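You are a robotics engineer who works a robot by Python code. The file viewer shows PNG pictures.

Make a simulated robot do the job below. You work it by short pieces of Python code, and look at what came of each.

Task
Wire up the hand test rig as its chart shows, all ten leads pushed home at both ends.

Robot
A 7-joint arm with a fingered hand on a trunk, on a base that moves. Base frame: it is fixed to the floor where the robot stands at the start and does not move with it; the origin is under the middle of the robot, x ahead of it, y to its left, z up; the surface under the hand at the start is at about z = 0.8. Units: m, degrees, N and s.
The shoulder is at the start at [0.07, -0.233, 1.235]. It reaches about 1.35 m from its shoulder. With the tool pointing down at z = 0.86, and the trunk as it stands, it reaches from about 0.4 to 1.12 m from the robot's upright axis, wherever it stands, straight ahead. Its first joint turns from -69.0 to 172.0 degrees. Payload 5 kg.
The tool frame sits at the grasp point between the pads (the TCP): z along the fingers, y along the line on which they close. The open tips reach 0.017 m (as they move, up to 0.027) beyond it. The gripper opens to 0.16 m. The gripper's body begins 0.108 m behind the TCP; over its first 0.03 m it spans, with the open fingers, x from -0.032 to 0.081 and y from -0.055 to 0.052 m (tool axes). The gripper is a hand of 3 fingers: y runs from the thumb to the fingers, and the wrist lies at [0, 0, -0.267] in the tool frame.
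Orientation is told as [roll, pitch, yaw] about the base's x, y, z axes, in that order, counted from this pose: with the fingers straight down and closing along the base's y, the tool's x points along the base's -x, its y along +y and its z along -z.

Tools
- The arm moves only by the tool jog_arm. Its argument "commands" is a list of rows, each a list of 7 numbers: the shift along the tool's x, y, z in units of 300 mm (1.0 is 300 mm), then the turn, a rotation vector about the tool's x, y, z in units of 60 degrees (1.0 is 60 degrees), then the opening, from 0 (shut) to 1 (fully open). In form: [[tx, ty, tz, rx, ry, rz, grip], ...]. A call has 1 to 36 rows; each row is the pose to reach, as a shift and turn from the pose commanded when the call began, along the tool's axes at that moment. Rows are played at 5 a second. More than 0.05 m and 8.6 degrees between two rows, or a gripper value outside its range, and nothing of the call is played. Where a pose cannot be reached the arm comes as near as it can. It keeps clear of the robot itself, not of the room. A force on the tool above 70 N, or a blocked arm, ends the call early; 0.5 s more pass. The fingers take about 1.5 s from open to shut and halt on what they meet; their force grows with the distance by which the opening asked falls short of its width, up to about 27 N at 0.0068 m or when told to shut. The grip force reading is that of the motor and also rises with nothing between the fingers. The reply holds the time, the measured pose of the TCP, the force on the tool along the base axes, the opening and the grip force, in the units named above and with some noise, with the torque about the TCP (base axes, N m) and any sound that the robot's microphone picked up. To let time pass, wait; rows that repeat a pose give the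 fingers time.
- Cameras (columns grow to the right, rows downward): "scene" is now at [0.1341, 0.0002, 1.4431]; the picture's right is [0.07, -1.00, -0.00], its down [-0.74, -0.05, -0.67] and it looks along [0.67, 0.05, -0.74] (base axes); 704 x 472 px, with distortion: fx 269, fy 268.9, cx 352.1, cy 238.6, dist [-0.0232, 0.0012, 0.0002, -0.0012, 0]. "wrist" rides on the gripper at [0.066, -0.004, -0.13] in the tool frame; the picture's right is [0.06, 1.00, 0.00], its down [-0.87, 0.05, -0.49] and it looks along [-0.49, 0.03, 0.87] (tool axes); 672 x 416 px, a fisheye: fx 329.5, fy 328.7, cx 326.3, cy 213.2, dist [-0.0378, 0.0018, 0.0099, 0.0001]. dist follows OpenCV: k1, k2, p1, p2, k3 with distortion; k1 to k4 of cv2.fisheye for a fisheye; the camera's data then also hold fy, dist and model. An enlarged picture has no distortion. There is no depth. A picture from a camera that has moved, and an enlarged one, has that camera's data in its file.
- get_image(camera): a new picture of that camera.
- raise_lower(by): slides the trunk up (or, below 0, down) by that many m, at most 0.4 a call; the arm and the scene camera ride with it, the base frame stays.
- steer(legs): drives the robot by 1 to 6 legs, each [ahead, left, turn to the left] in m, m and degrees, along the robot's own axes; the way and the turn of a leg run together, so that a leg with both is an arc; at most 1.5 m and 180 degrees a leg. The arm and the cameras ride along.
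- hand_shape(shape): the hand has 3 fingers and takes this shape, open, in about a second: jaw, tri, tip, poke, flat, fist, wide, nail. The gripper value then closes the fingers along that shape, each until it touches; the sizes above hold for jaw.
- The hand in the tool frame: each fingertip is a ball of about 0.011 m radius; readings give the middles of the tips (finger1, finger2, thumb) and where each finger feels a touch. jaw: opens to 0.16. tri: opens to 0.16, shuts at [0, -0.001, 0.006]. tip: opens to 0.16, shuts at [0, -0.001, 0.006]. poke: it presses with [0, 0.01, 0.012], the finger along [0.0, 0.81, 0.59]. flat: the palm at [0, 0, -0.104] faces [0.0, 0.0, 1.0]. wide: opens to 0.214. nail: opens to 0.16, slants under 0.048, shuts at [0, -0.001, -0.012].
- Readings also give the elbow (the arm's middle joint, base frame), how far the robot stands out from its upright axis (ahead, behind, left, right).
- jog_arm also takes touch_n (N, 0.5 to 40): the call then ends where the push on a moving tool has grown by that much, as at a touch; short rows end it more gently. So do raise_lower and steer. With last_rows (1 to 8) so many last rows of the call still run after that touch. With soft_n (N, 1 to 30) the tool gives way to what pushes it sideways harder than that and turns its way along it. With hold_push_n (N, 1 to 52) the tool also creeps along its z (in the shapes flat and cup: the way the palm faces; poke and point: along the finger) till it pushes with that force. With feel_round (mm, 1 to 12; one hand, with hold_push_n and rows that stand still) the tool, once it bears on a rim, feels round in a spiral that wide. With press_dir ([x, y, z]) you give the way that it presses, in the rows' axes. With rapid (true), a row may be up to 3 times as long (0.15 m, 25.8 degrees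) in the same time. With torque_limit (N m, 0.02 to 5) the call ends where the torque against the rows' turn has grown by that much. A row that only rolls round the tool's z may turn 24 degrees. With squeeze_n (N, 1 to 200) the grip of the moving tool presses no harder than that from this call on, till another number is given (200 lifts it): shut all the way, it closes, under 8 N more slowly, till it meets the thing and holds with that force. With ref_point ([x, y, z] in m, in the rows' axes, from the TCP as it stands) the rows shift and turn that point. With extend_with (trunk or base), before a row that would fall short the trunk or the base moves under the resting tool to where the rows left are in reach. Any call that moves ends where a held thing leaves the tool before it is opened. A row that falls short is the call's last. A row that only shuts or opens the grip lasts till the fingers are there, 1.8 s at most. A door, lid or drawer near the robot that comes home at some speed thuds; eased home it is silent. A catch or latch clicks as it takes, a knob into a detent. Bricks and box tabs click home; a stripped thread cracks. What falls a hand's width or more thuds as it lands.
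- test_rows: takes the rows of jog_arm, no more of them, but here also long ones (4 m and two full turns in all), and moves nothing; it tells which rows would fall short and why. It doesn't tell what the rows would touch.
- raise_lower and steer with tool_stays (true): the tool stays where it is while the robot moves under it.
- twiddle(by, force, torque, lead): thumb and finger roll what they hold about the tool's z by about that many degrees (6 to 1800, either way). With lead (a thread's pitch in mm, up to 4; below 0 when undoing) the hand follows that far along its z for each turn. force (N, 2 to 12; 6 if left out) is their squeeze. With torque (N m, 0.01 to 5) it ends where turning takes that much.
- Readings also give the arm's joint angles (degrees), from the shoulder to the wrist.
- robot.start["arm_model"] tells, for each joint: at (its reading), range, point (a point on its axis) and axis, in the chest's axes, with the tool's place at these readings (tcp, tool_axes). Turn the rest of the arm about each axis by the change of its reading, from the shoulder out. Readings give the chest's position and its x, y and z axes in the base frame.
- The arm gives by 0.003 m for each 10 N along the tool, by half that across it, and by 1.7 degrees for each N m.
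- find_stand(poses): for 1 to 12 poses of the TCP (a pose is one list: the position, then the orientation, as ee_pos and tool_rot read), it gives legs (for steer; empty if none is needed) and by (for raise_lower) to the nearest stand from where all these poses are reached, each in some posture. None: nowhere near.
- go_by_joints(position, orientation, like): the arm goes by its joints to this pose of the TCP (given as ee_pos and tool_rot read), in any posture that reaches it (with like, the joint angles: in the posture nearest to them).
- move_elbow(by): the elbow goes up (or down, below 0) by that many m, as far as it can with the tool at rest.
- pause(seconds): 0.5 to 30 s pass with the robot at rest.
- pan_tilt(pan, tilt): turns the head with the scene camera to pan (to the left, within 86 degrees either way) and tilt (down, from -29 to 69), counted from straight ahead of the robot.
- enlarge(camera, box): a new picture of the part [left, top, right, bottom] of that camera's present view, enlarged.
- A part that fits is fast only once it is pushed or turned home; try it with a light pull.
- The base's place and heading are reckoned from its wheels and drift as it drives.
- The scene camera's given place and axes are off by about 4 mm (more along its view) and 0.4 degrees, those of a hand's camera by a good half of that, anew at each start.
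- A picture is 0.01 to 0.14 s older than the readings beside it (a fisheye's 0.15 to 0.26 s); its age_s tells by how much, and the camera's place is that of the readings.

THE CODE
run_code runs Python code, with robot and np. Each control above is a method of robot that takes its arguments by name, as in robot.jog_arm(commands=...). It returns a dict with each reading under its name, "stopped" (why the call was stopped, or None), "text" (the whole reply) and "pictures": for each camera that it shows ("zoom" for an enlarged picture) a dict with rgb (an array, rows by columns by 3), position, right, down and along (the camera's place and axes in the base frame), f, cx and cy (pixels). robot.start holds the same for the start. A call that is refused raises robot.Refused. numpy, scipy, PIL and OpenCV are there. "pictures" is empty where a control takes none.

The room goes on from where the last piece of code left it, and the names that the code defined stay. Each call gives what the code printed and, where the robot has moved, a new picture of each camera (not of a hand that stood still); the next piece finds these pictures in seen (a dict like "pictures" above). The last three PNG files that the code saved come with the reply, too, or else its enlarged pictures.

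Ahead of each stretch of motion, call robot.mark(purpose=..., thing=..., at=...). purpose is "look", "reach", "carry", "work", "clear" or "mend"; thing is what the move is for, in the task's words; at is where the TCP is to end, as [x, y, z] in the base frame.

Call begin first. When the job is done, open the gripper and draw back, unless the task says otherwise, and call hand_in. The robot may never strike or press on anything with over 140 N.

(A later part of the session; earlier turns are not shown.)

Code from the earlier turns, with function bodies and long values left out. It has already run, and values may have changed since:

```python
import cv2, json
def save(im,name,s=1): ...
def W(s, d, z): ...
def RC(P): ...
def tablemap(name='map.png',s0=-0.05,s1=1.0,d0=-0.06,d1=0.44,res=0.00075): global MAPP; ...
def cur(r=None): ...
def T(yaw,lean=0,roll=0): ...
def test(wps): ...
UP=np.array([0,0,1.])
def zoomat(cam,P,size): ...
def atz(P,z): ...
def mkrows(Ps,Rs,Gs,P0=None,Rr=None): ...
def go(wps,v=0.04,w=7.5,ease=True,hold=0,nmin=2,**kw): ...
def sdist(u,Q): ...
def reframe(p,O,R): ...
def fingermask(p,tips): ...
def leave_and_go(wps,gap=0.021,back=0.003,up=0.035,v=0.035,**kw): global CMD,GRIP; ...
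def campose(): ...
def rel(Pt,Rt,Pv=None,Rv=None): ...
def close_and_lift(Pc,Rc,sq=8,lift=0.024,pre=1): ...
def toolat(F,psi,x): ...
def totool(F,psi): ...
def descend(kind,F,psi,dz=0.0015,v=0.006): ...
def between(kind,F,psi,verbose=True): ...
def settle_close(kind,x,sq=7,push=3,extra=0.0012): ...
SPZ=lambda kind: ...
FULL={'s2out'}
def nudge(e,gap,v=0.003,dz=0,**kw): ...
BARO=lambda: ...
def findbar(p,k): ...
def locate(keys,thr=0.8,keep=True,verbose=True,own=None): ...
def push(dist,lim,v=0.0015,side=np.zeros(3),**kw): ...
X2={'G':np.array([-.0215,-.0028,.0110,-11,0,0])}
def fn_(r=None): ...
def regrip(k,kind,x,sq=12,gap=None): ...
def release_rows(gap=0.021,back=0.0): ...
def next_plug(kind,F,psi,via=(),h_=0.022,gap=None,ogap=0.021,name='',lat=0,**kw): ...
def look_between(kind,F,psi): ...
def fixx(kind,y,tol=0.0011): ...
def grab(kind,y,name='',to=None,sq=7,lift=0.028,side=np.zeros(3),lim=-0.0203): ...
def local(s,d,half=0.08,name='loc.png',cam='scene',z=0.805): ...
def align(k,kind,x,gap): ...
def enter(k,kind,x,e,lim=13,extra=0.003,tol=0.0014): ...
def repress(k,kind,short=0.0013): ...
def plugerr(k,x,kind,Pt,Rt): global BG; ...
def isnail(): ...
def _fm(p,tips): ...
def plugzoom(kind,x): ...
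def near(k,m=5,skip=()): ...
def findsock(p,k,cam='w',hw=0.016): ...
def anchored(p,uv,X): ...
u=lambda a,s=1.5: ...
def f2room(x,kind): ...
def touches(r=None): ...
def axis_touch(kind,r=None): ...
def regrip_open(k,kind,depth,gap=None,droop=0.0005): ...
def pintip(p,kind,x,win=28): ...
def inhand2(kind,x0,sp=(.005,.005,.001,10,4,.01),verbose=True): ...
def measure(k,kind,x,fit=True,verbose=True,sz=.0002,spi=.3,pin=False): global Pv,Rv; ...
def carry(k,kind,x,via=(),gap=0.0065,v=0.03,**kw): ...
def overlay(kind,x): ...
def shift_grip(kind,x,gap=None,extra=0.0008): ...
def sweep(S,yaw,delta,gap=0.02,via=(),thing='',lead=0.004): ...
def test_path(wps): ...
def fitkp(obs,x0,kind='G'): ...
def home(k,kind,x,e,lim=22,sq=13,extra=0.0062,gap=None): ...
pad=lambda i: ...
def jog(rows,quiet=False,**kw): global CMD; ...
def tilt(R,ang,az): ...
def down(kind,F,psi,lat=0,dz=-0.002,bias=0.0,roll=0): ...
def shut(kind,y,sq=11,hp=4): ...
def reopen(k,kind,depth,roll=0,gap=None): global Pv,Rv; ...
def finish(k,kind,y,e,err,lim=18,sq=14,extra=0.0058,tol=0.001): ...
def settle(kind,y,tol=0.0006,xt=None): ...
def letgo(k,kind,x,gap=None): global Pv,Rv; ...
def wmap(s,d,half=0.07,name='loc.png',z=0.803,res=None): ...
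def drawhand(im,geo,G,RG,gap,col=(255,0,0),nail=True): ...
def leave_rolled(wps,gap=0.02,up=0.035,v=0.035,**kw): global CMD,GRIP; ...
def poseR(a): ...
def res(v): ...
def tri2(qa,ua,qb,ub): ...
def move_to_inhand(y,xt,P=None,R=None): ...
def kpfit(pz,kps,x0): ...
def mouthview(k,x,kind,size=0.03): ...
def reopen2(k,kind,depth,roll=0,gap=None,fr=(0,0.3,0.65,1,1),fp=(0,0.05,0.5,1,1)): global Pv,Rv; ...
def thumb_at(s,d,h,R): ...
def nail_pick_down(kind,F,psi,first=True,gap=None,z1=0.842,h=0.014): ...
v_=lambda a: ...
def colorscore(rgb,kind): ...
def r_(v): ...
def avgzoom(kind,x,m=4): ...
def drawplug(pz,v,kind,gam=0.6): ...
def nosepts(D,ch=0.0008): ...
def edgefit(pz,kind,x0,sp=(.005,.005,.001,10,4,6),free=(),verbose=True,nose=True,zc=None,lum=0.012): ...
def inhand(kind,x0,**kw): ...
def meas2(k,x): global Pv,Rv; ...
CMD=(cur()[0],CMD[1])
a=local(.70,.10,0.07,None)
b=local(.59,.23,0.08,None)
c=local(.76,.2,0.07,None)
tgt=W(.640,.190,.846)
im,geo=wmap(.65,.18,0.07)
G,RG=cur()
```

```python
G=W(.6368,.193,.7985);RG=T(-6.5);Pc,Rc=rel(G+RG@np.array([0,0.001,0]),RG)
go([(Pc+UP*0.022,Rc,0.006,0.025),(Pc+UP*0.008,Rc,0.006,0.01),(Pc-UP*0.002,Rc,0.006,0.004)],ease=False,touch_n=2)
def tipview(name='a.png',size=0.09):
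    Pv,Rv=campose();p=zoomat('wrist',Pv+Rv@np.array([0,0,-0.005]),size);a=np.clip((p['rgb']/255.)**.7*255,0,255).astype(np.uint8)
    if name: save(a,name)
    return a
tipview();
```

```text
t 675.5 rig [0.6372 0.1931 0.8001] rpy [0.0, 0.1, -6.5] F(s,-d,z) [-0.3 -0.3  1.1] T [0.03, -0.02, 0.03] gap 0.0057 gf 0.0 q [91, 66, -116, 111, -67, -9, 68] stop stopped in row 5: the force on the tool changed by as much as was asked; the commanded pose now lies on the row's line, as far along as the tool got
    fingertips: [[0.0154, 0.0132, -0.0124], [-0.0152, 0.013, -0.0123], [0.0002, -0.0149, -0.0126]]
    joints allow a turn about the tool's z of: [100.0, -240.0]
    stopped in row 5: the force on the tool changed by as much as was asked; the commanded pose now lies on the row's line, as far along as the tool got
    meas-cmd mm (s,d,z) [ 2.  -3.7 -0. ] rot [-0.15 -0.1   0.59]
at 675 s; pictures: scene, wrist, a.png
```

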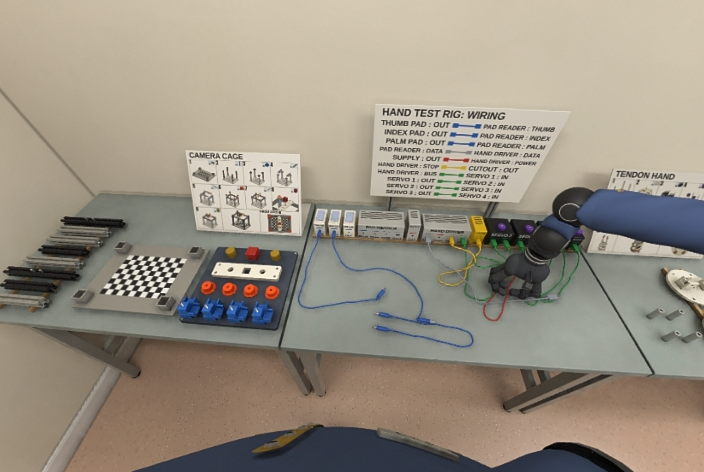

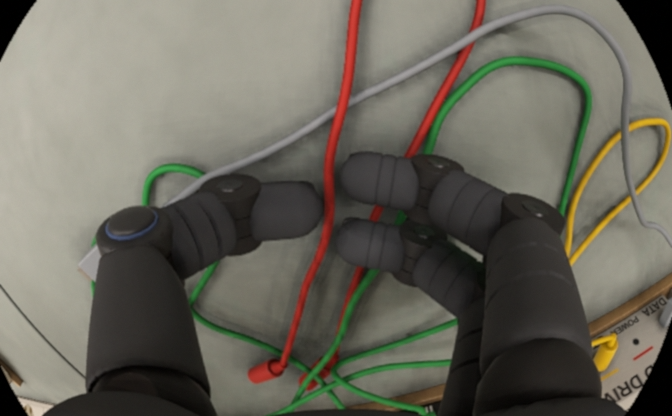

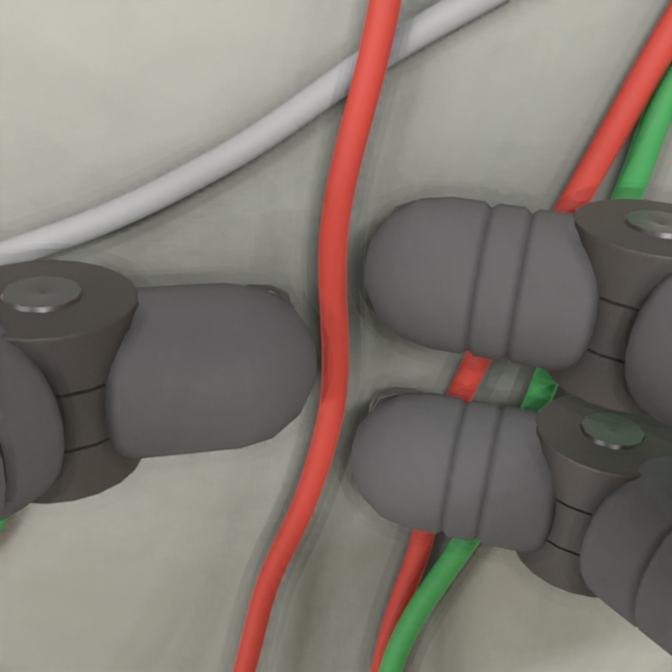

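```python
jog(mkrows([CMD[0]]*3,[CMD[1]]*3,[0,0,0]),squeeze_n=8,hold_push_n=2);tipview();
```

```text
t 676.8 rig [0.6377 0.193  0.8001] rpy [0.1, 0.0, -6.5] F(s,-d,z) [-1.2  0.2  0.6] T [0.01, -0.03, 0.02] gap 0.0003 gf 8.3 q [91, 66, -116, 111, -67, -9, 68] stop None
    mean force: [-0.05, 0.83, 2.12]
    fingertips: [[0.0153, 0.0065, -0.0104], [-0.0158, 0.0062, -0.0124], [0.0001, -0.0089, -0.012]]
    joints allow a turn about the tool's z of: [100.0, -240.0]
    meas-cmd mm (s,d,z) [0. 0. 0.] rot [0. 0. 0.]
at 677 s; pictures: scene, wrist, a.png
```

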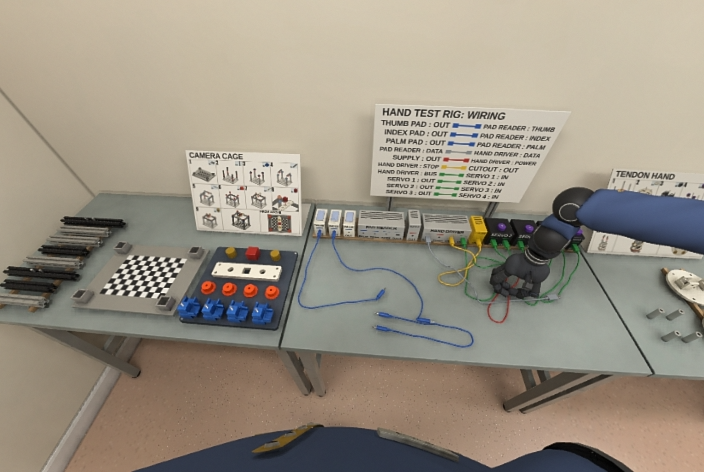

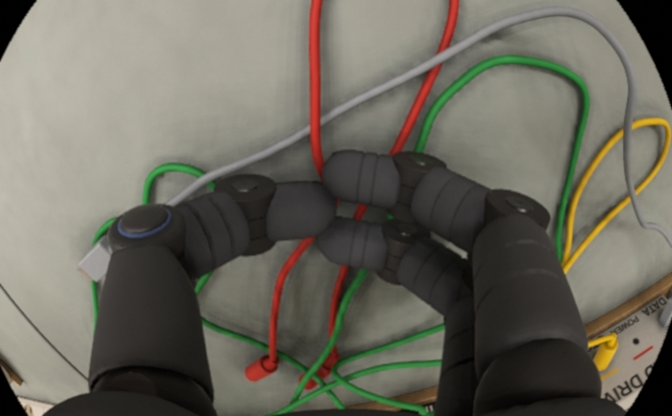

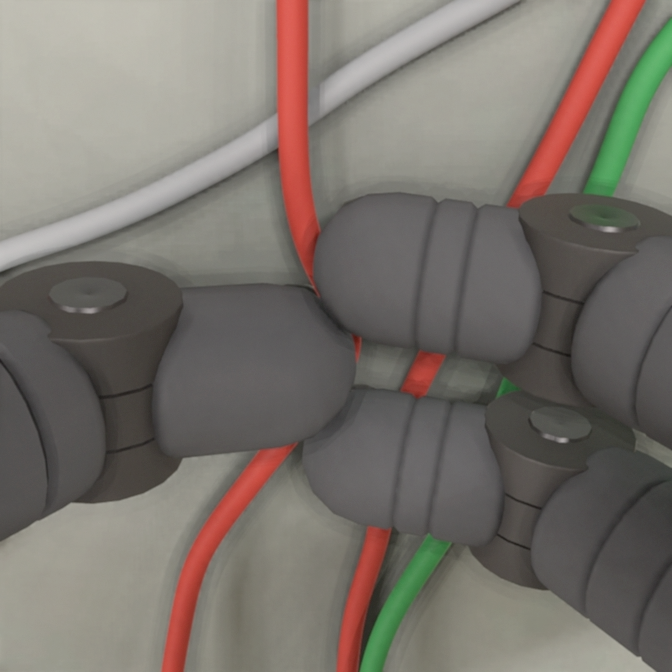

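```python
robot.mark(purpose='carry',thing='red lead drawn clear of the green cords',at=list(W(.615,.402,.805)))
R=CMD[1];P=CMD[0]
go([(P+UP*0.010,R,None,0.012),(W(.628,.208,.828),R,None,0.025),(W(.602,.255,.842),T(-8),None,0.04)],ease=False,touch_n=3)
save(local(.66,.19,0.15,None),'a.png')
```

```text
t 681.2 rig [0.6019 0.2554 0.8422] rpy [0.1, 0.0, -8.0] F(s,-d,z) [-0.   0.2 -0.8] T [-0.03, -0.01, -0.04] gap 0.0003 gf 8.3 q [94, 69, -115, 123, -71, -10, 78] stop None
    fingertips: [[0.0153, 0.0065, -0.0104], [-0.0158, 0.0062, -0.0124], [0.0001, -0.0089, -0.012]]
    joints allow a turn about the tool's z of: [90.0, -250.0]
    meas-cmd mm (s,d,z) [-0.1  0.4  0.2] rot [ 0.1  -0.01 -0.  ]
at 682 s; pictures: scene, wrist, a.png
```

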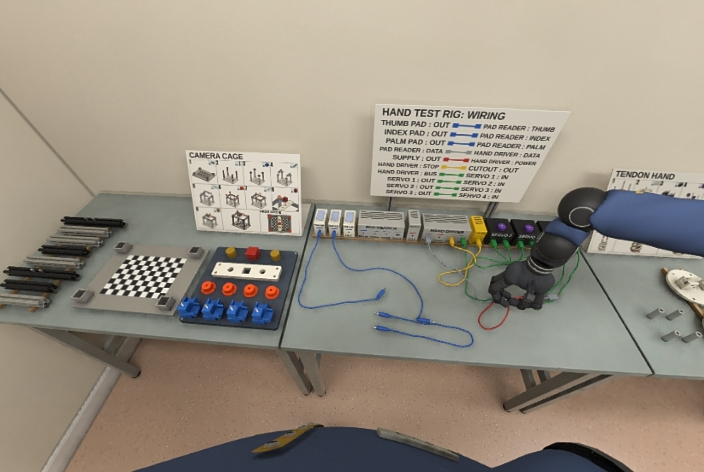

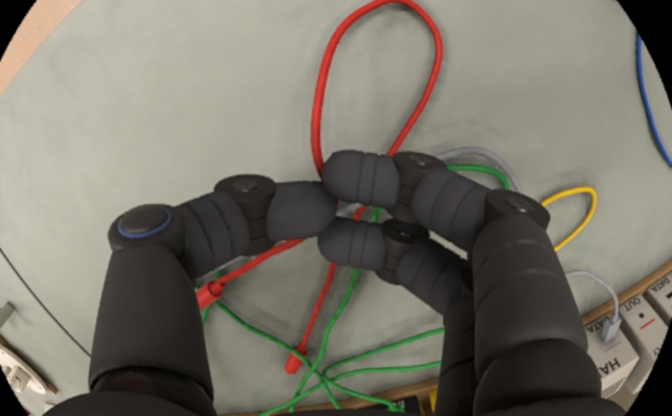

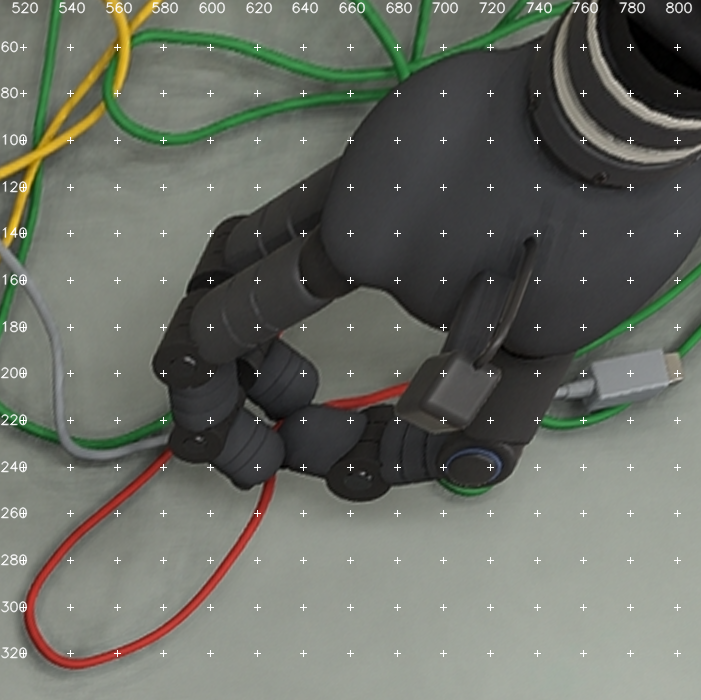

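```python
im,geo=wmap(.67,.18,0.11);z_=robot.enlarge(camera='wrist',box=[170,220,380,416])['pictures']['zoom']
save(np.hstack([cv2.resize(im,(700,700)),cv2.resize(np.clip((z_['rgb']/255.)**.7*255,0,255).astype(np.uint8),(750,700))]),'a.png')
```

```text
at 682 s; pictures: a.png
```

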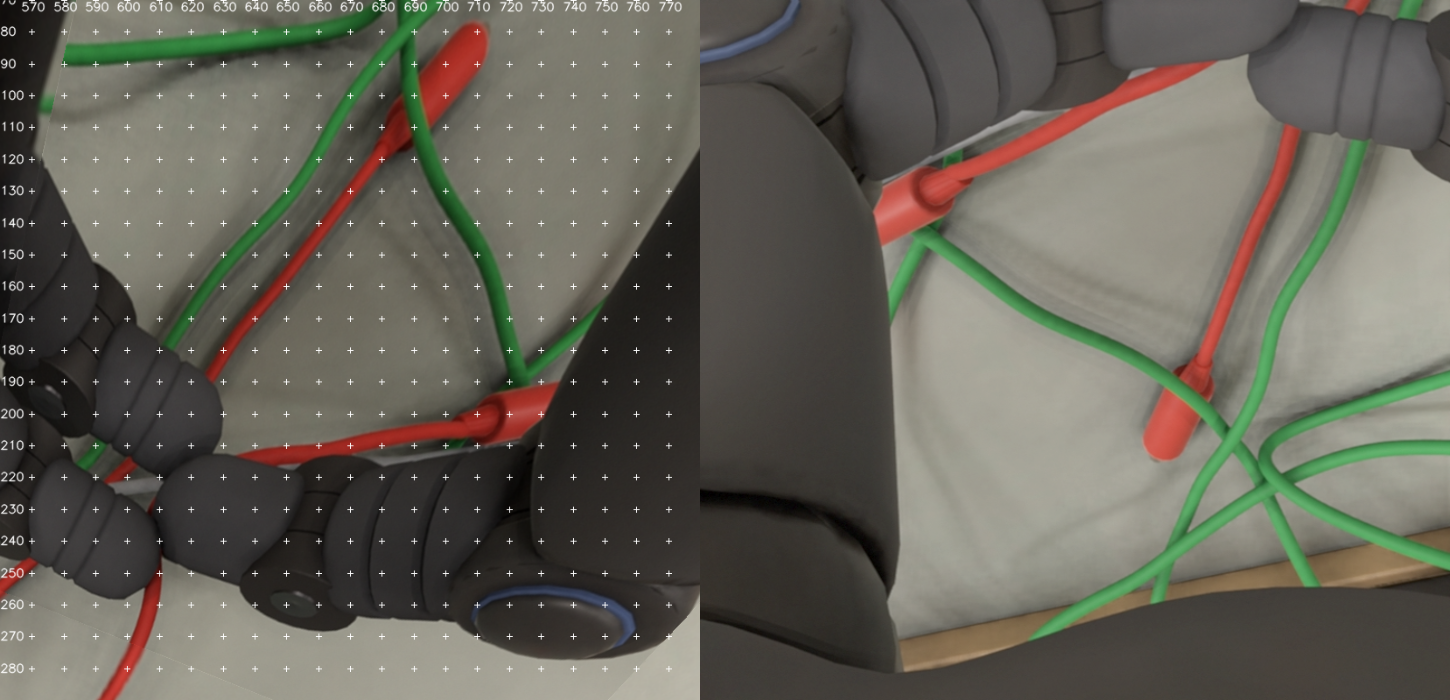

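```python
go([(W(.598,.30,.842),T(-8),None,0.04),(W(.605,.365,.838),T(-10),None,0.04)],ease=False,touch_n=2.5)
im,geo=wmap(.66,.25,0.17);save(im,'a.png')
```

```text
t 686.7 rig [0.6021 0.3656 0.8412] rpy [0.1, 0.0, -10.1] F(s,-d,z) [-0.5 -0.2 -0.2] T [-0.01, -0.03, -0.02] gap 0.0003 gf 8.2 q [94, 77, -118, 135, -73, -16, 84] stop None
    fingertips: [[0.0153, 0.0065, -0.0104], [-0.0158, 0.0062, -0.0124], [0.0001, -0.0089, -0.012]]
    joints allow a turn about the tool's z of: [90.0, -250.0]
    meas-cmd mm (s,d,z) [-2.9  0.6  3.2] rot [ 0.1  -0.02 -0.1 ]
at 687 s; pictures: scene, wrist, a.png
```

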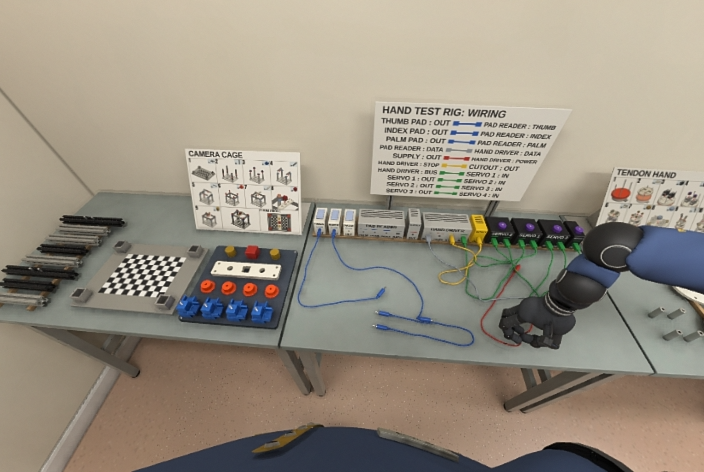

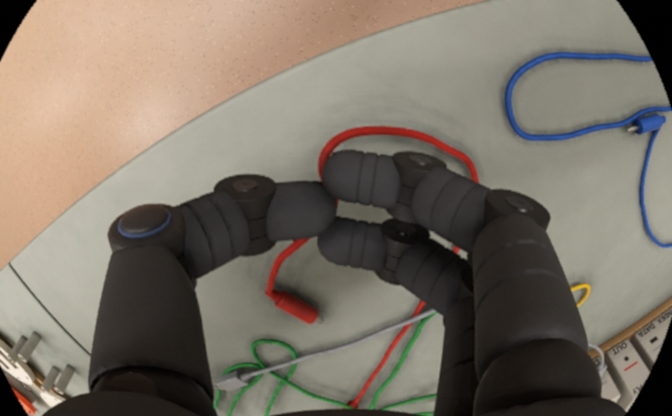

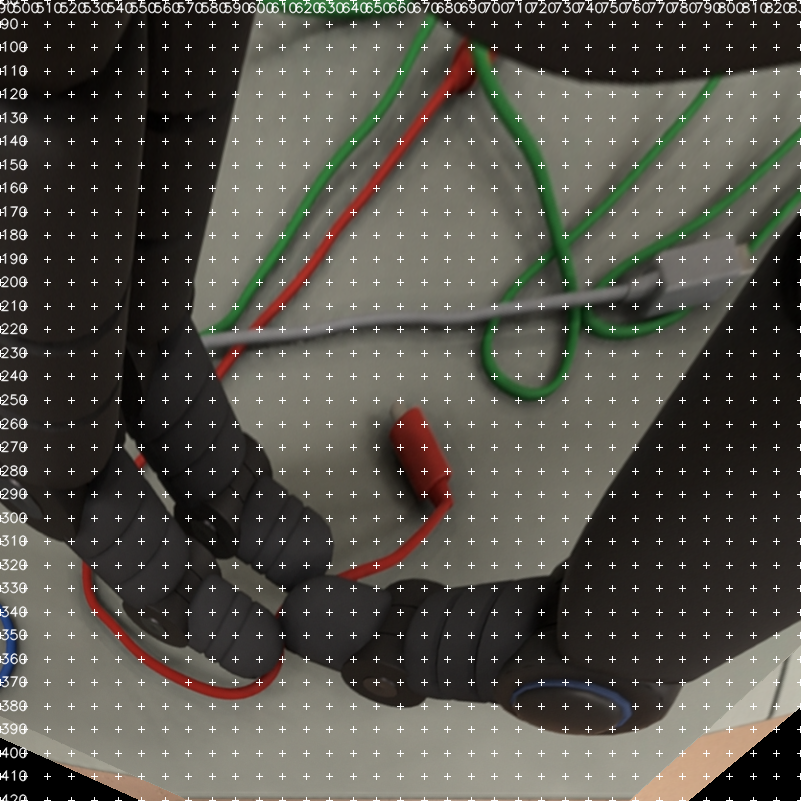

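```python
go([(W(.612,.388,.825),T(-8),None,0.03),(W(.616,.400,.806),T(-6),None,0.02)],ease=False,touch_n=2.5,quiet=True)
robot.mark(purpose='clear',thing='red lead',at=list(W(.62,.39,.845)))
P,R=CMD
jog(mkrows([P,P+UP*0.002],[R,R],[0.016/.16]*2),quiet=True)
go([(P+UP*0.02,R,0.016,0.03),(W(.625,.375,.85),T(-15),0.014,0.06)],ease=False)
save(local(.66,.25,0.17,None),'a.png')
```

```text
t 692.0 rig [0.6259 0.3749 0.8522] rpy [0.1, 0.2, -15.0] F(s,-d,z) [ 0.2 -0.2  0. ] T [-0.01, -0.01, 0.01] gap 0.0151 gf 0.1 q [94, 81, -115, 136, -74, -15, 85] stop None
    fingertips: [[0.0141, 0.0175, -0.012], [-0.0151, 0.0182, -0.0116], [0.0001, -0.0193, -0.0136]]
    joints allow a turn about the tool's z of: [80.0, -250.0]
    meas-cmd mm (s,d,z) [ 0.9 -0.1  2.2] rot [ 0.15  0.17 -0.  ]
at 692 s; pictures: scene, wrist, a.png
```

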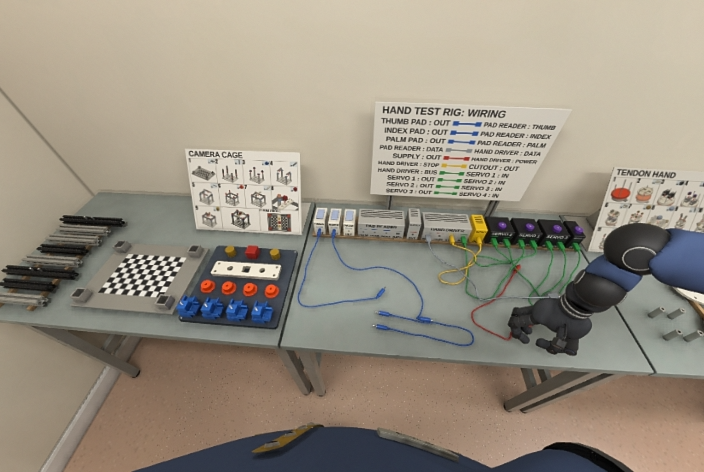

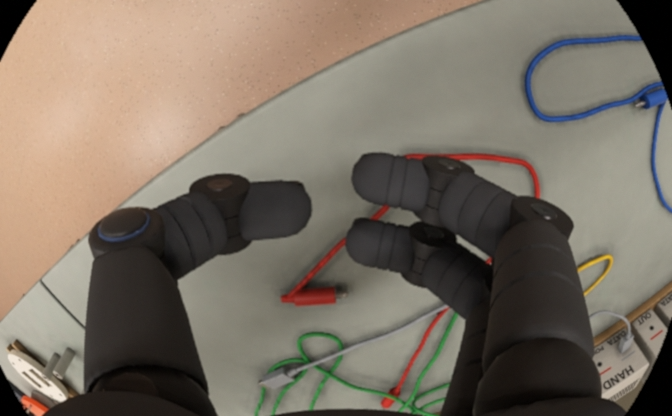

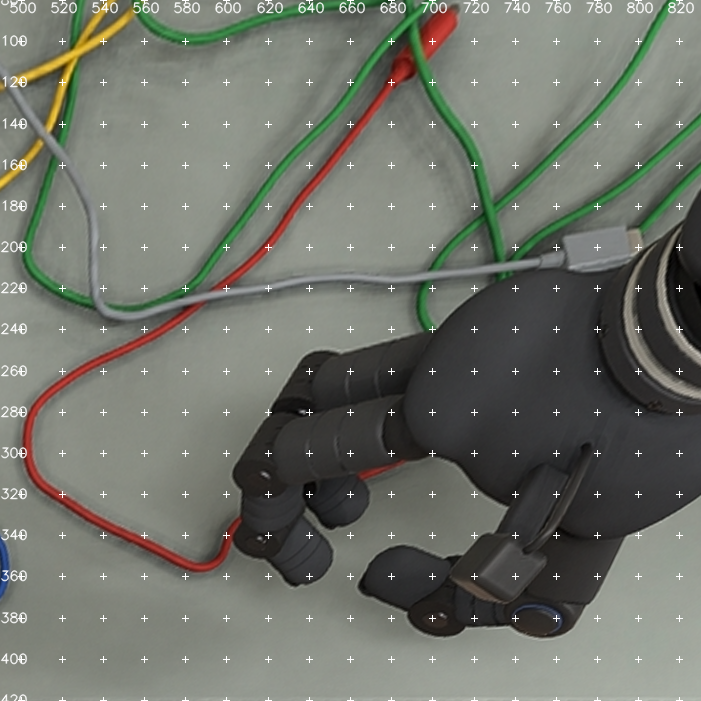

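```python
im,geo=wmap(.66,.28,0.11);save(im,'a.png')
```

```text
at 696 s; pictures: a.png
```

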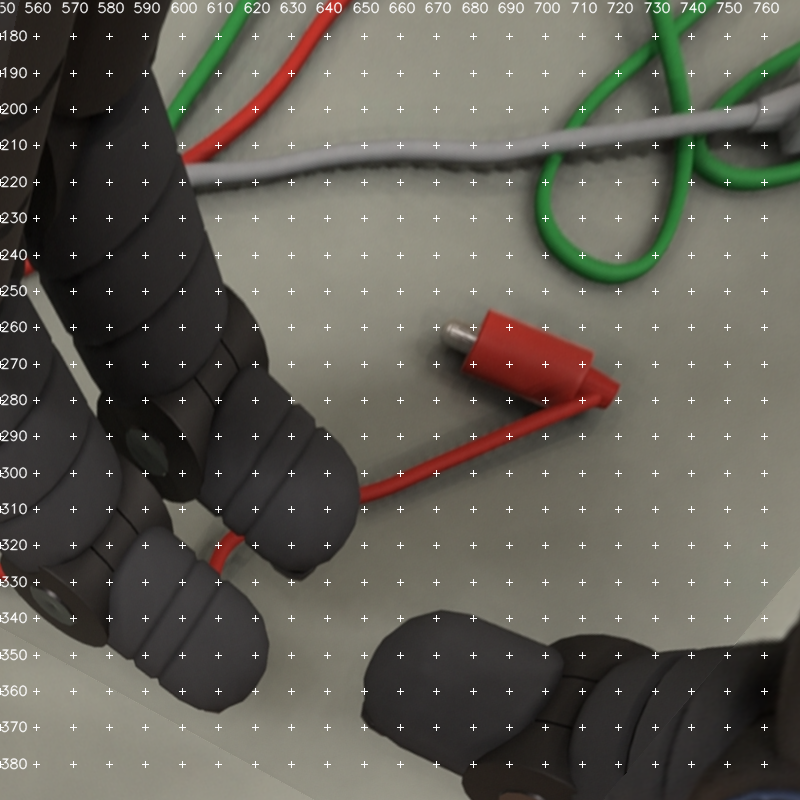

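```python
tgt=W(.518,.272,.842);robot.mark(purpose='reach',thing='red lead, to draw its other plug clear of the green cords',at=list(atz(tgt,.80)))
go([(W(.56,.32,.852),T(-26),0.010),(tgt,T(-33),0.008)],v=0.06,hold=1)
im,geo=wmap(.53,.26,0.06);G,RG=campose();save(drawhand(im,geo,atz(G,.8),RG,0.006),'a.png');print(RC(G))
```

```text
t 697.8 rig [0.5183 0.2722 0.8438] rpy [0.1, -0.1, -32.9] F(s,-d,z) [ 0.4 -0.8  0. ] T [0.03, 0.01, -0.03] gap 0.0085 gf 0.0 q [93, 61, -114, 128, -72, -12, 115] stop None
    fingertips: [[0.0153, 0.0148, -0.0116], [-0.0143, 0.0148, -0.0118], [-0.0008, -0.0157, -0.0133]]
    joints allow a turn about the tool's z of: [50.0, -290.0]
    meas-cmd mm (s,d,z) [0.3 0.2 1.8] rot [ 0.03 -0.14  0.1 ]
[0.5192 0.2705 0.8444]
at 698 s; pictures: scene, wrist, a.png
```

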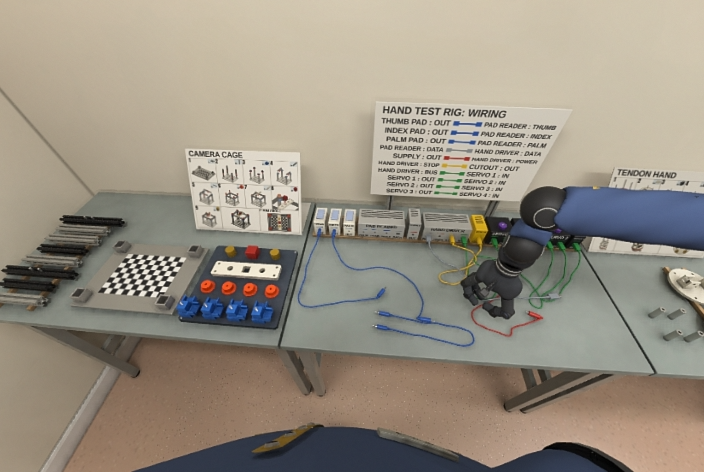

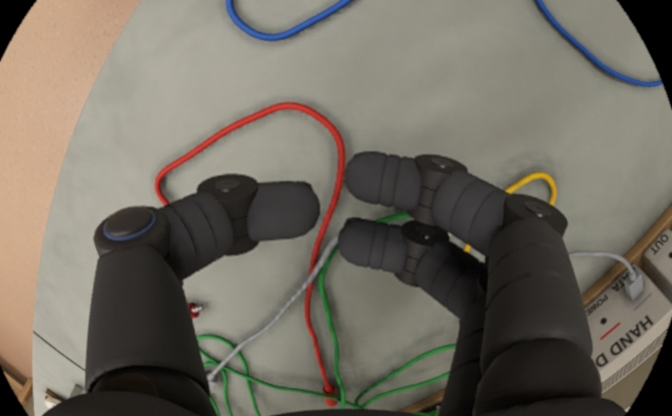

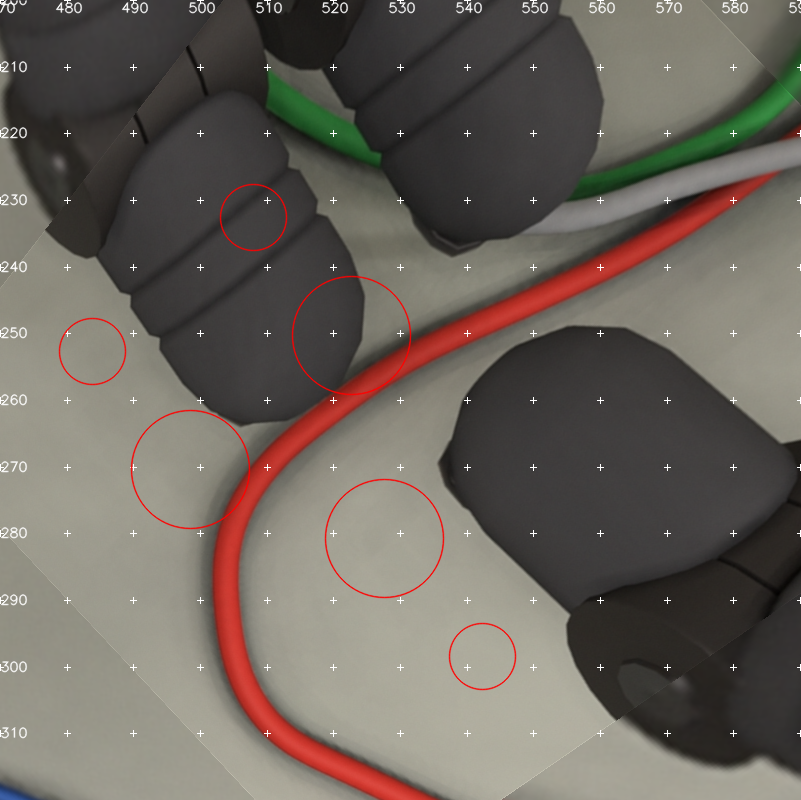

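```python
def cordpinch(s,d,yaw,gap=0.007,lift=0.012):
    G=W(s,d,.7985);RG=T(yaw);Pc,Rc=rel(G+RG@np.array([0,0.001,0]),RG)
    go([(Pc+UP*0.02,Rc,gap,0.03),(Pc+UP*0.008,Rc,gap,0.012),(Pc-UP*0.003,Rc,gap,0.005)],ease=False,touch_n=2,quiet=True);print('down',RC(cur()[0]))
    a=tipview(None)
    jog(mkrows([CMD[0]]*2,[CMD[1]]*2,[0,0]),squeeze_n=8,hold_push_n=2,quiet=True)
    go([(CMD[0]+UP*lift,CMD[1],None,0.012)],ease=False);save(np.hstack([a,tipview(None)]),'a.png')
cordpinch(.514,.266,-28)
```

```text
down [0.5134 0.2665 0.801 ]
t 702.5 rig [0.5152 0.2652 0.8098] rpy [0.1, 0.2, -28.1] F(s,-d,z) [ 0.5 -0.1 -0.4] T [-0.03, -0.02, -0.01] gap 0.0 gf 8.2 q [91, 60, -116, 126, -69, -14, 109] stop None
    fingertips: [[0.0148, 0.0038, -0.0126], [-0.0152, 0.0034, -0.0131], [-0.0002, -0.0053, -0.0133]]
    joints allow a turn about the tool's z of: [60.0, -280.0]
    meas-cmd mm (s,d,z) [ 1.6 -0.  -2. ] rot [0.05 0.09 0.  ]
at 703 s; pictures: scene, wrist, a.png
```

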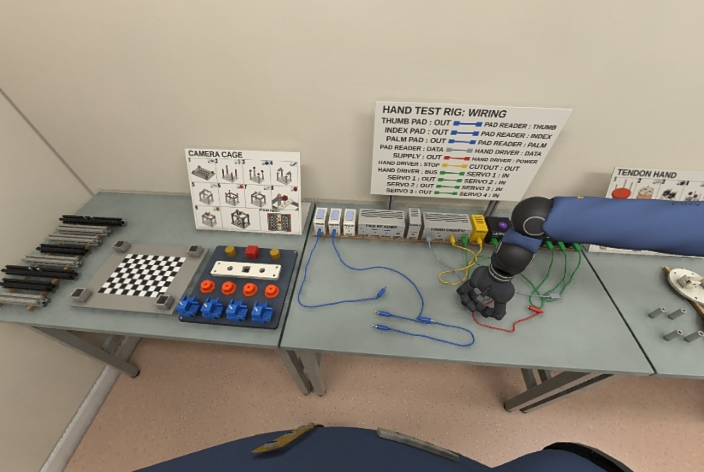

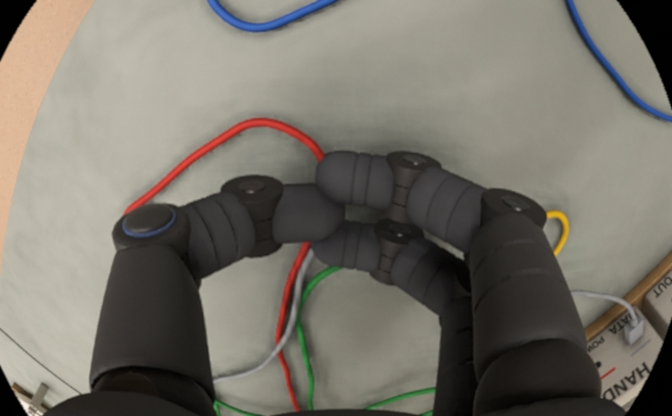

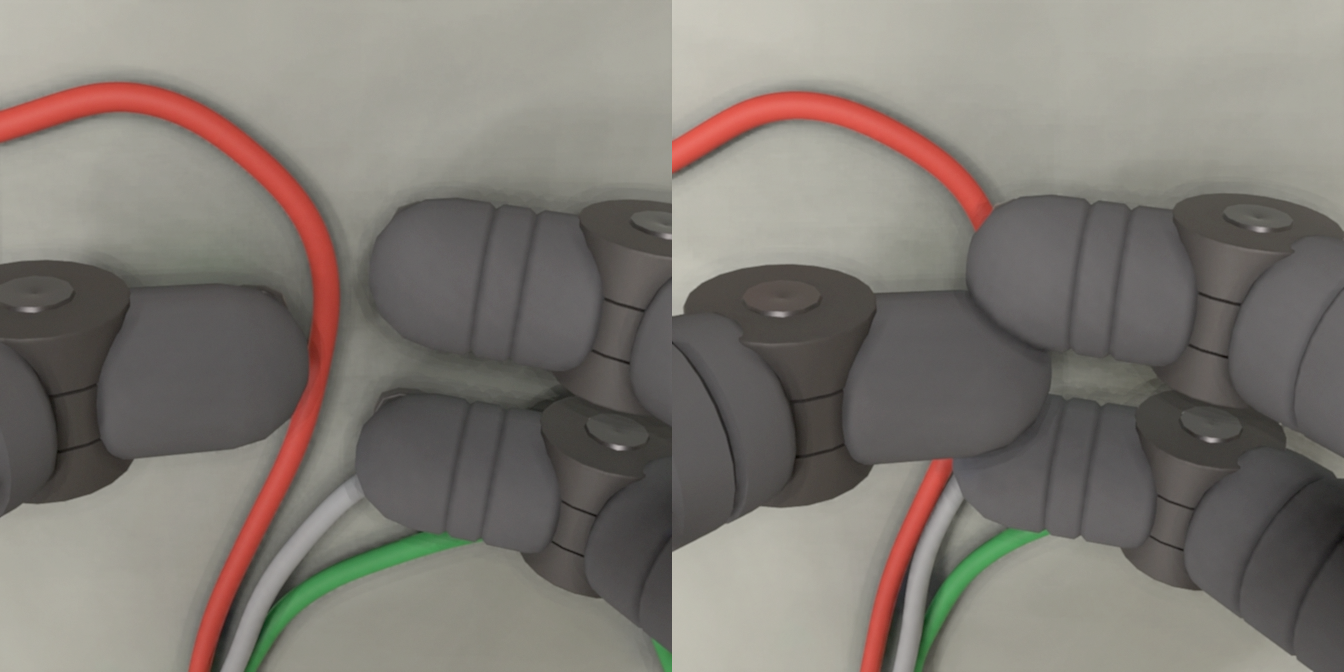

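```python
im,geo=wmap(.52,.27,0.07);save(np.hstack([im,cv2.resize(local(.52,.27,.07,None),(800,800))]),'a.png')
```

```text
at 706 s; pictures: a.png
```

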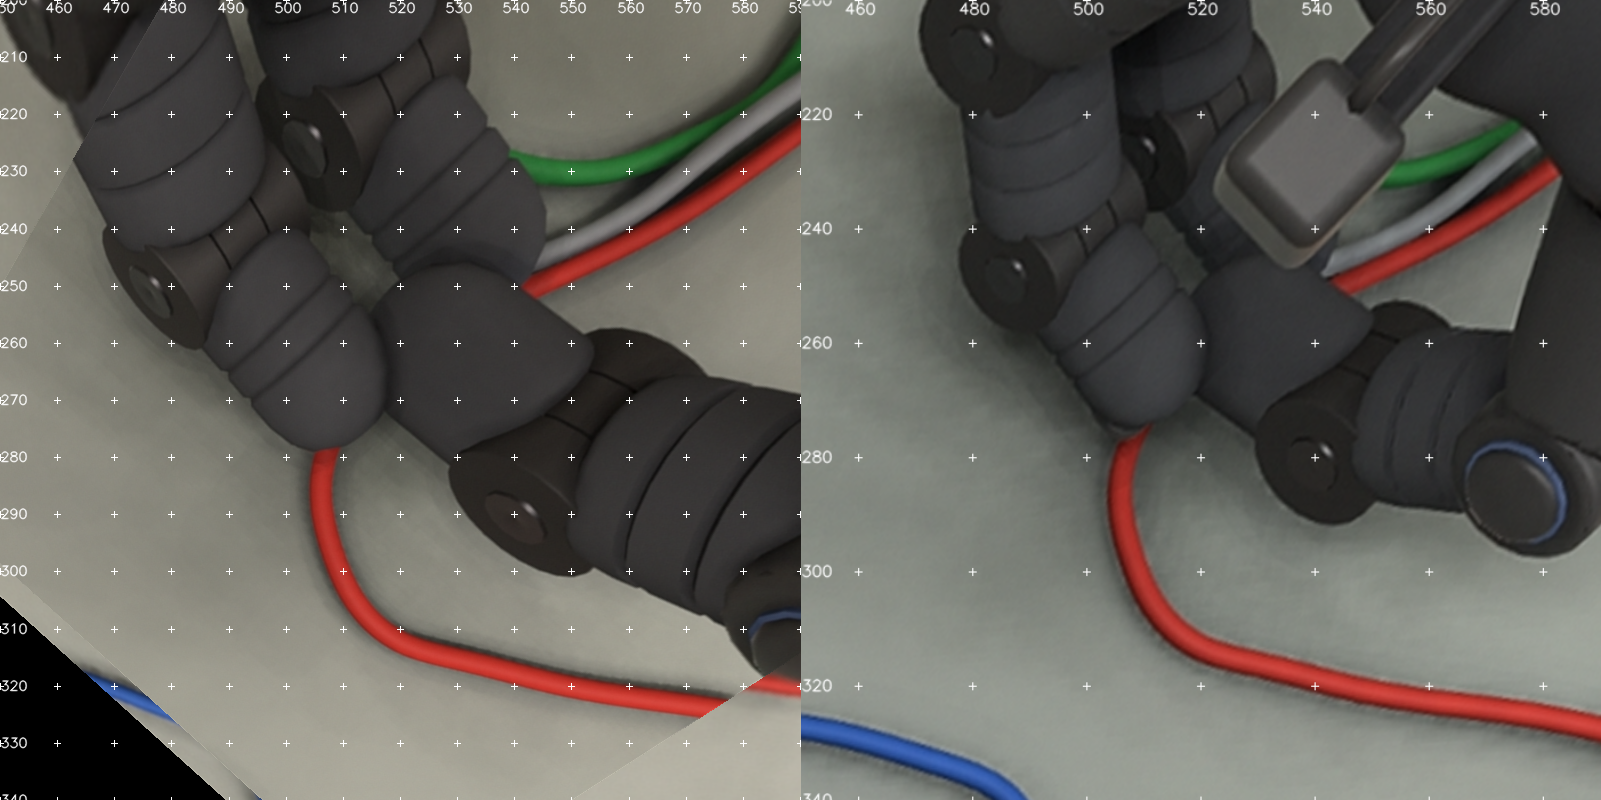

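```python
robot.mark(purpose='mend',thing='red lead, new pinch',at=list(W(.508,.279,.80)))
G=W(.509,.279,.7985);RG=T(0);Pc,Rc=rel(G+RG@np.array([0,0.001,0]),RG)
go([(atz(Pc,.812),Rc,0.009,0.02),(Pc+UP*0.008,Rc,0.009,0.01)],ease=False,hold=1,quiet=True)
a=tipview(None);go([(Pc-UP*0.003,Rc,0.009,0.005)],ease=False,touch_n=2)
save(np.hstack([a,tipview(None)]),'a.png')
```

```text
t 709.4 rig [0.5058 0.2798 0.7986] rpy [0.4, 0.1, -0.1] F(s,-d,z) [-1.3  0.5  0. ] T [-0.02, 0.0, 0.01] gap 0.009 gf 0.0 q [92, 60, -118, 128, -68, -15, 83] stop stopped in row 3: the force on the tool changed by as much as was asked; the commanded pose now lies on the row's line, as far along as the tool got
    fingertips: [[0.0149, 0.0144, -0.0128], [-0.0143, 0.0152, -0.0122], [-0.0004, -0.0172, -0.0137]]
    joints allow a turn about the tool's z of: [90.0, -250.0]
    stopped in row 3: the force on the tool changed by as much as was asked; the commanded pose now lies on the row's line, as far along as the tool got
    meas-cmd mm (s,d,z) [-1.5  1.4  0. ] rot [ 0.2   0.22 -0.07]
at 709 s; pictures: scene, wrist, a.png
```

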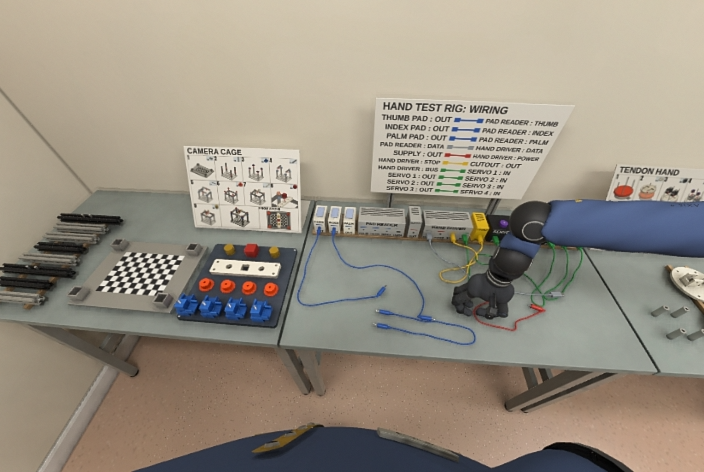

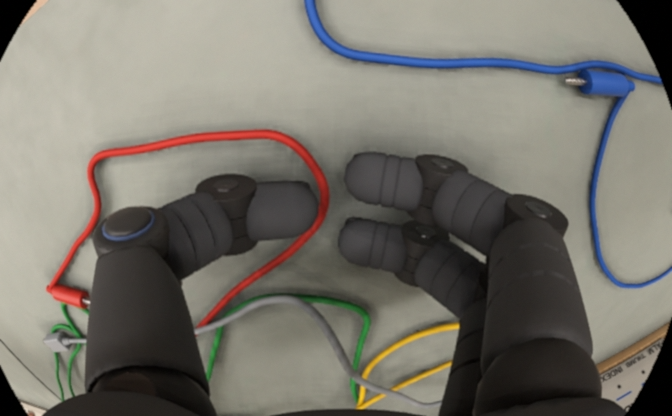

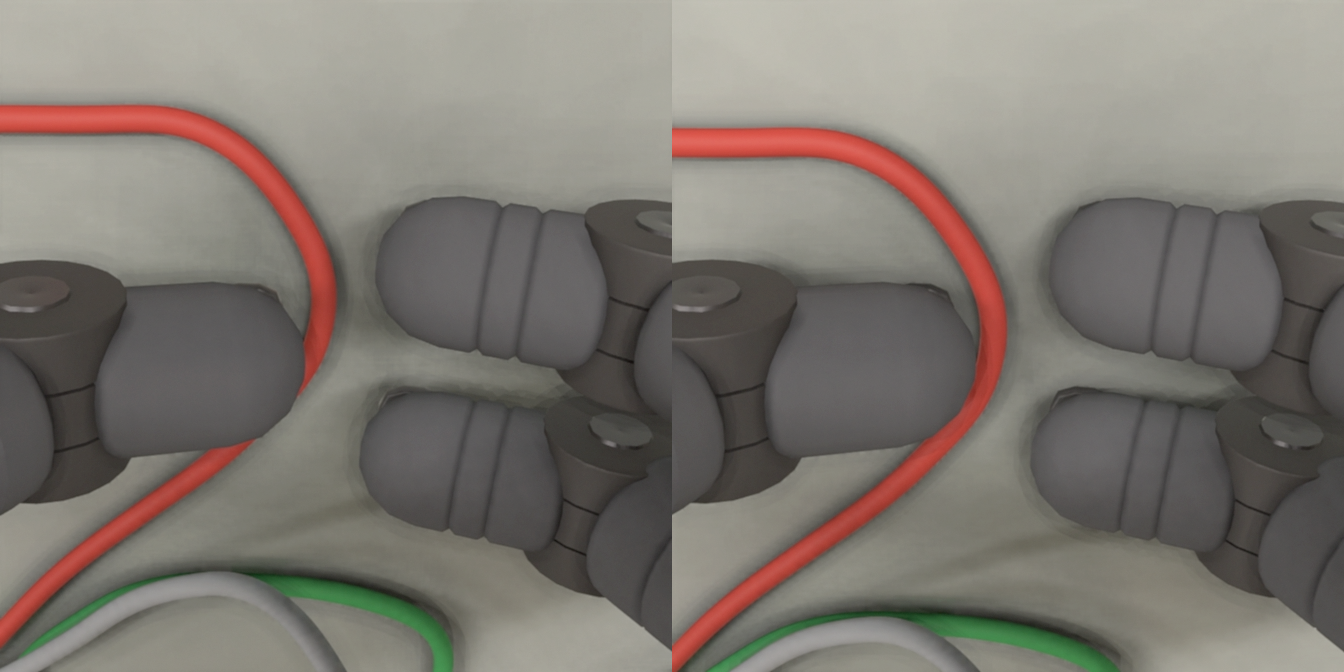

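```python
jog(mkrows([CMD[0]]*2,[CMD[1]]*2,[0,0]),squeeze_n=8,hold_push_n=2);a=tipview(None)
robot.mark(purpose='carry',thing='red lead drawn clear of the green cords',at=list(W(.575,.40,.799)))
z=CMD[0][2]
go([(W(.512,.305,z),T(0),None,0.02),(W(.53,.335,z),T(4),None,0.025)],ease=False,hold_push_n=1.5,touch_n=5)
save(np.hstack([a,tipview(None)]),'a.png');save(local(.62,.22,.17,None),'b.png')
```

```text
t 710.5 rig [0.5065 0.2793 0.8005] rpy [0.4, 0.0, -0.1] F(s,-d,z) [-0.1 -1.1  5.9] T [0.0, -0.06, 0.0] gap 0.0001 gf 6.7 q [92, 60, -118, 128, -68, -15, 82] stop None
    mean force: [-0.32, -0.3, 2.41]
    fingertips: [[0.015, 0.0061, -0.0093], [-0.0152, 0.0053, -0.0102], [0.0002, -0.0086, -0.0122]]
    touch: [-, [-0.0132, 0.0041, -0.003], [-0.001, -0.0067, -0.001]]
    joints allow a turn about the tool's z of: [90.0, -250.0]
    meas-cmd mm (s,d,z) [0. 0. 0.] rot [0. 0. 0.]
t 713.7 rig [0.5292 0.3348 0.8007] rpy [0.0, -0.1, 4.1] F(s,-d,z) [-0.4  0.3  0.6] T [0.02, -0.04, -0.02] gap 0.0001 gf 7.8 q [91, 65, -118, 133, -69, -19, 78] stop None
    fingertips: [[0.015, 0.0051, -0.0115], [-0.015, 0.0057, -0.0112], [0.0002, -0.0073, -0.0127]]
    joints allow a turn about the tool's z of: [90.0, -250.0]
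    meas-cmd mm (s,d,z) [0. 0. 0.] rot [0. 0. 0.]
at 714 s; pictures: scene, wrist, a.png, b.png
```

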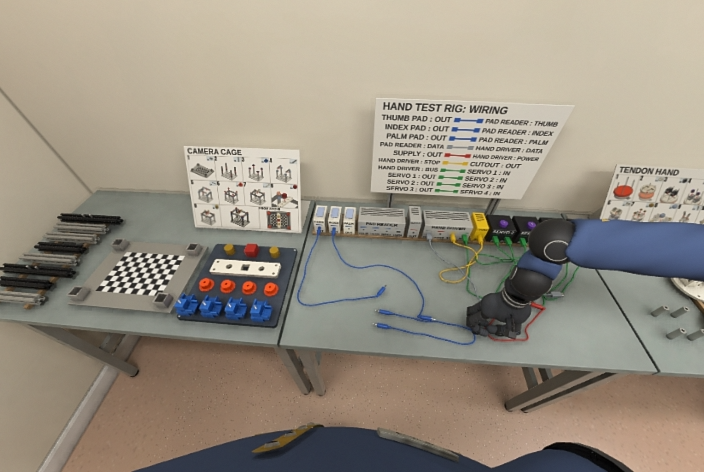

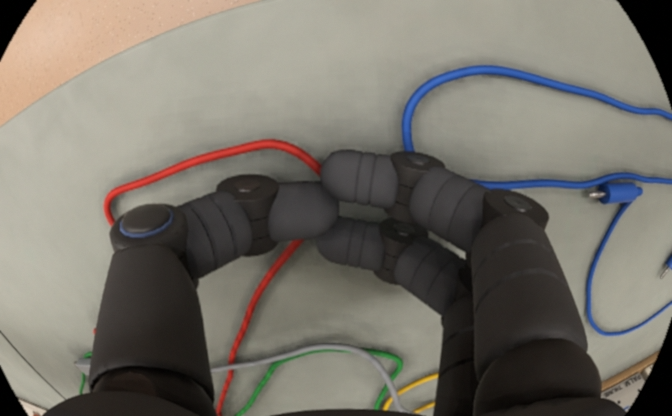

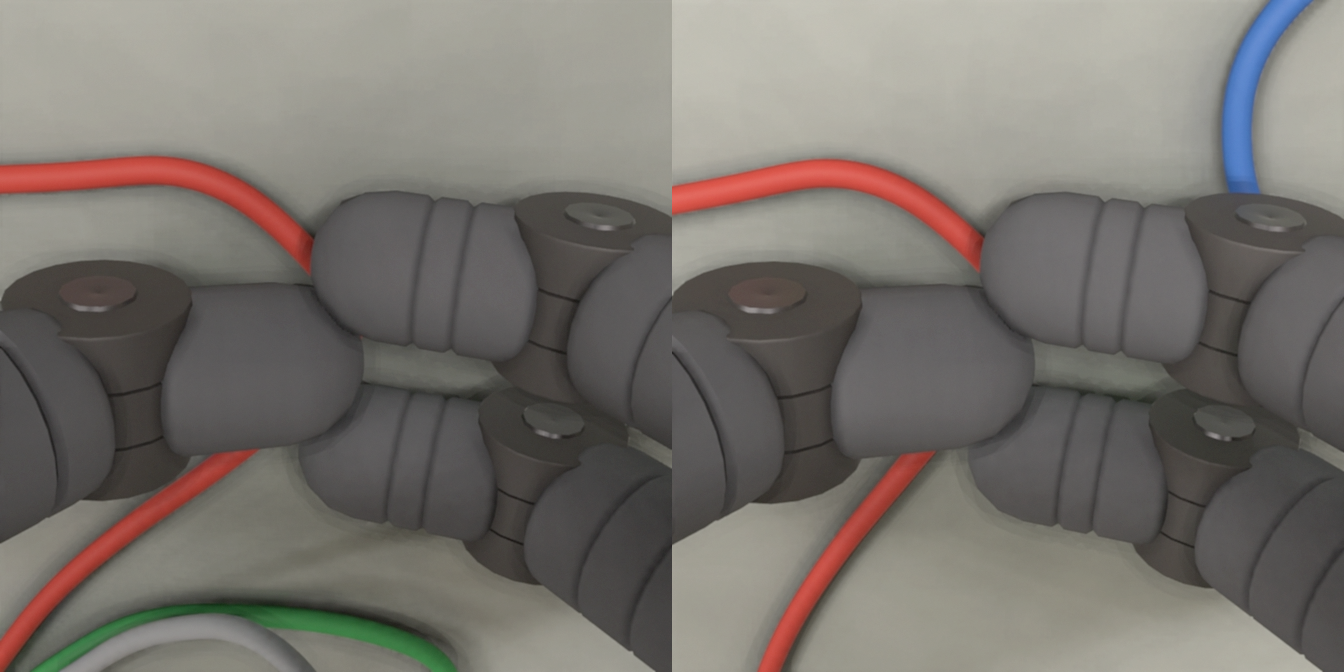

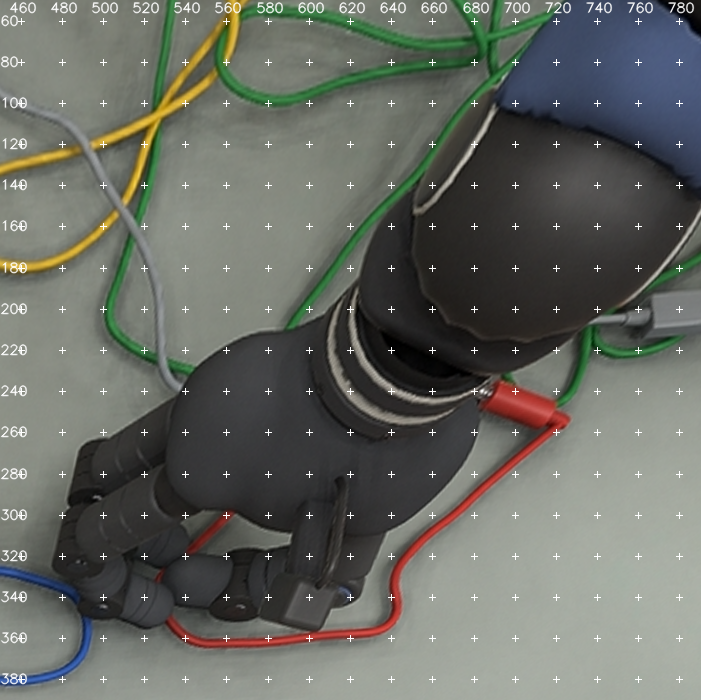

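```python
z=CMD[0][2]
go([(W(.555,.372,z),T(8),None,0.025),(W(.575,.398,z),T(11),None,0.025)],ease=False,hold_push_n=1.5,touch_n=5)
im,geo=wmap(.68,.27,0.15);save(np.hstack([im,cv2.resize(local(.68,.27,.15,None),(800,800))]),'a.png')
```

```text
t 717.2 rig [0.5749 0.3978 0.7988] rpy [0.0, 0.0, 11.0] F(s,-d,z) [-0.1  0.4  1.6] T [0.01, -0.03, 0.01] gap 0.0001 gf 8.2 q [90, 74, -119, 138, -70, -22, 66] stop None
    fingertips: [[0.015, 0.0051, -0.0115], [-0.015, 0.0057, -0.0112], [0.0002, -0.0073, -0.0127]]
    joints allow a turn about the tool's z of: [100.0, -230.0]
    meas-cmd mm (s,d,z) [0. 0. 0.] rot [0. 0. 0.]
Traceback (most recent call last):
  File "code322", line 3, in <module>
    im,geo=wmap(.68,.27,0.15);save(np.hstack([im,cv2.resize(local(.68,.27,.15,None),(800,800))]),'a.png')
                                   ~~~~~~~~~^^^^^^^^^^^^^^^^^^^^^^^^^^^^^^^^^^^^^^^^^^^^^^^^^^^^
ValueError: all the input array dimensions except for the concatenation axis must match exactly, but along dimension 0, the array at index 0 has size 801 and the array at index 1 has size 800
at 717 s; pictures: scene, wrist, 2851_zoom.png, 2853_zoom.png
```

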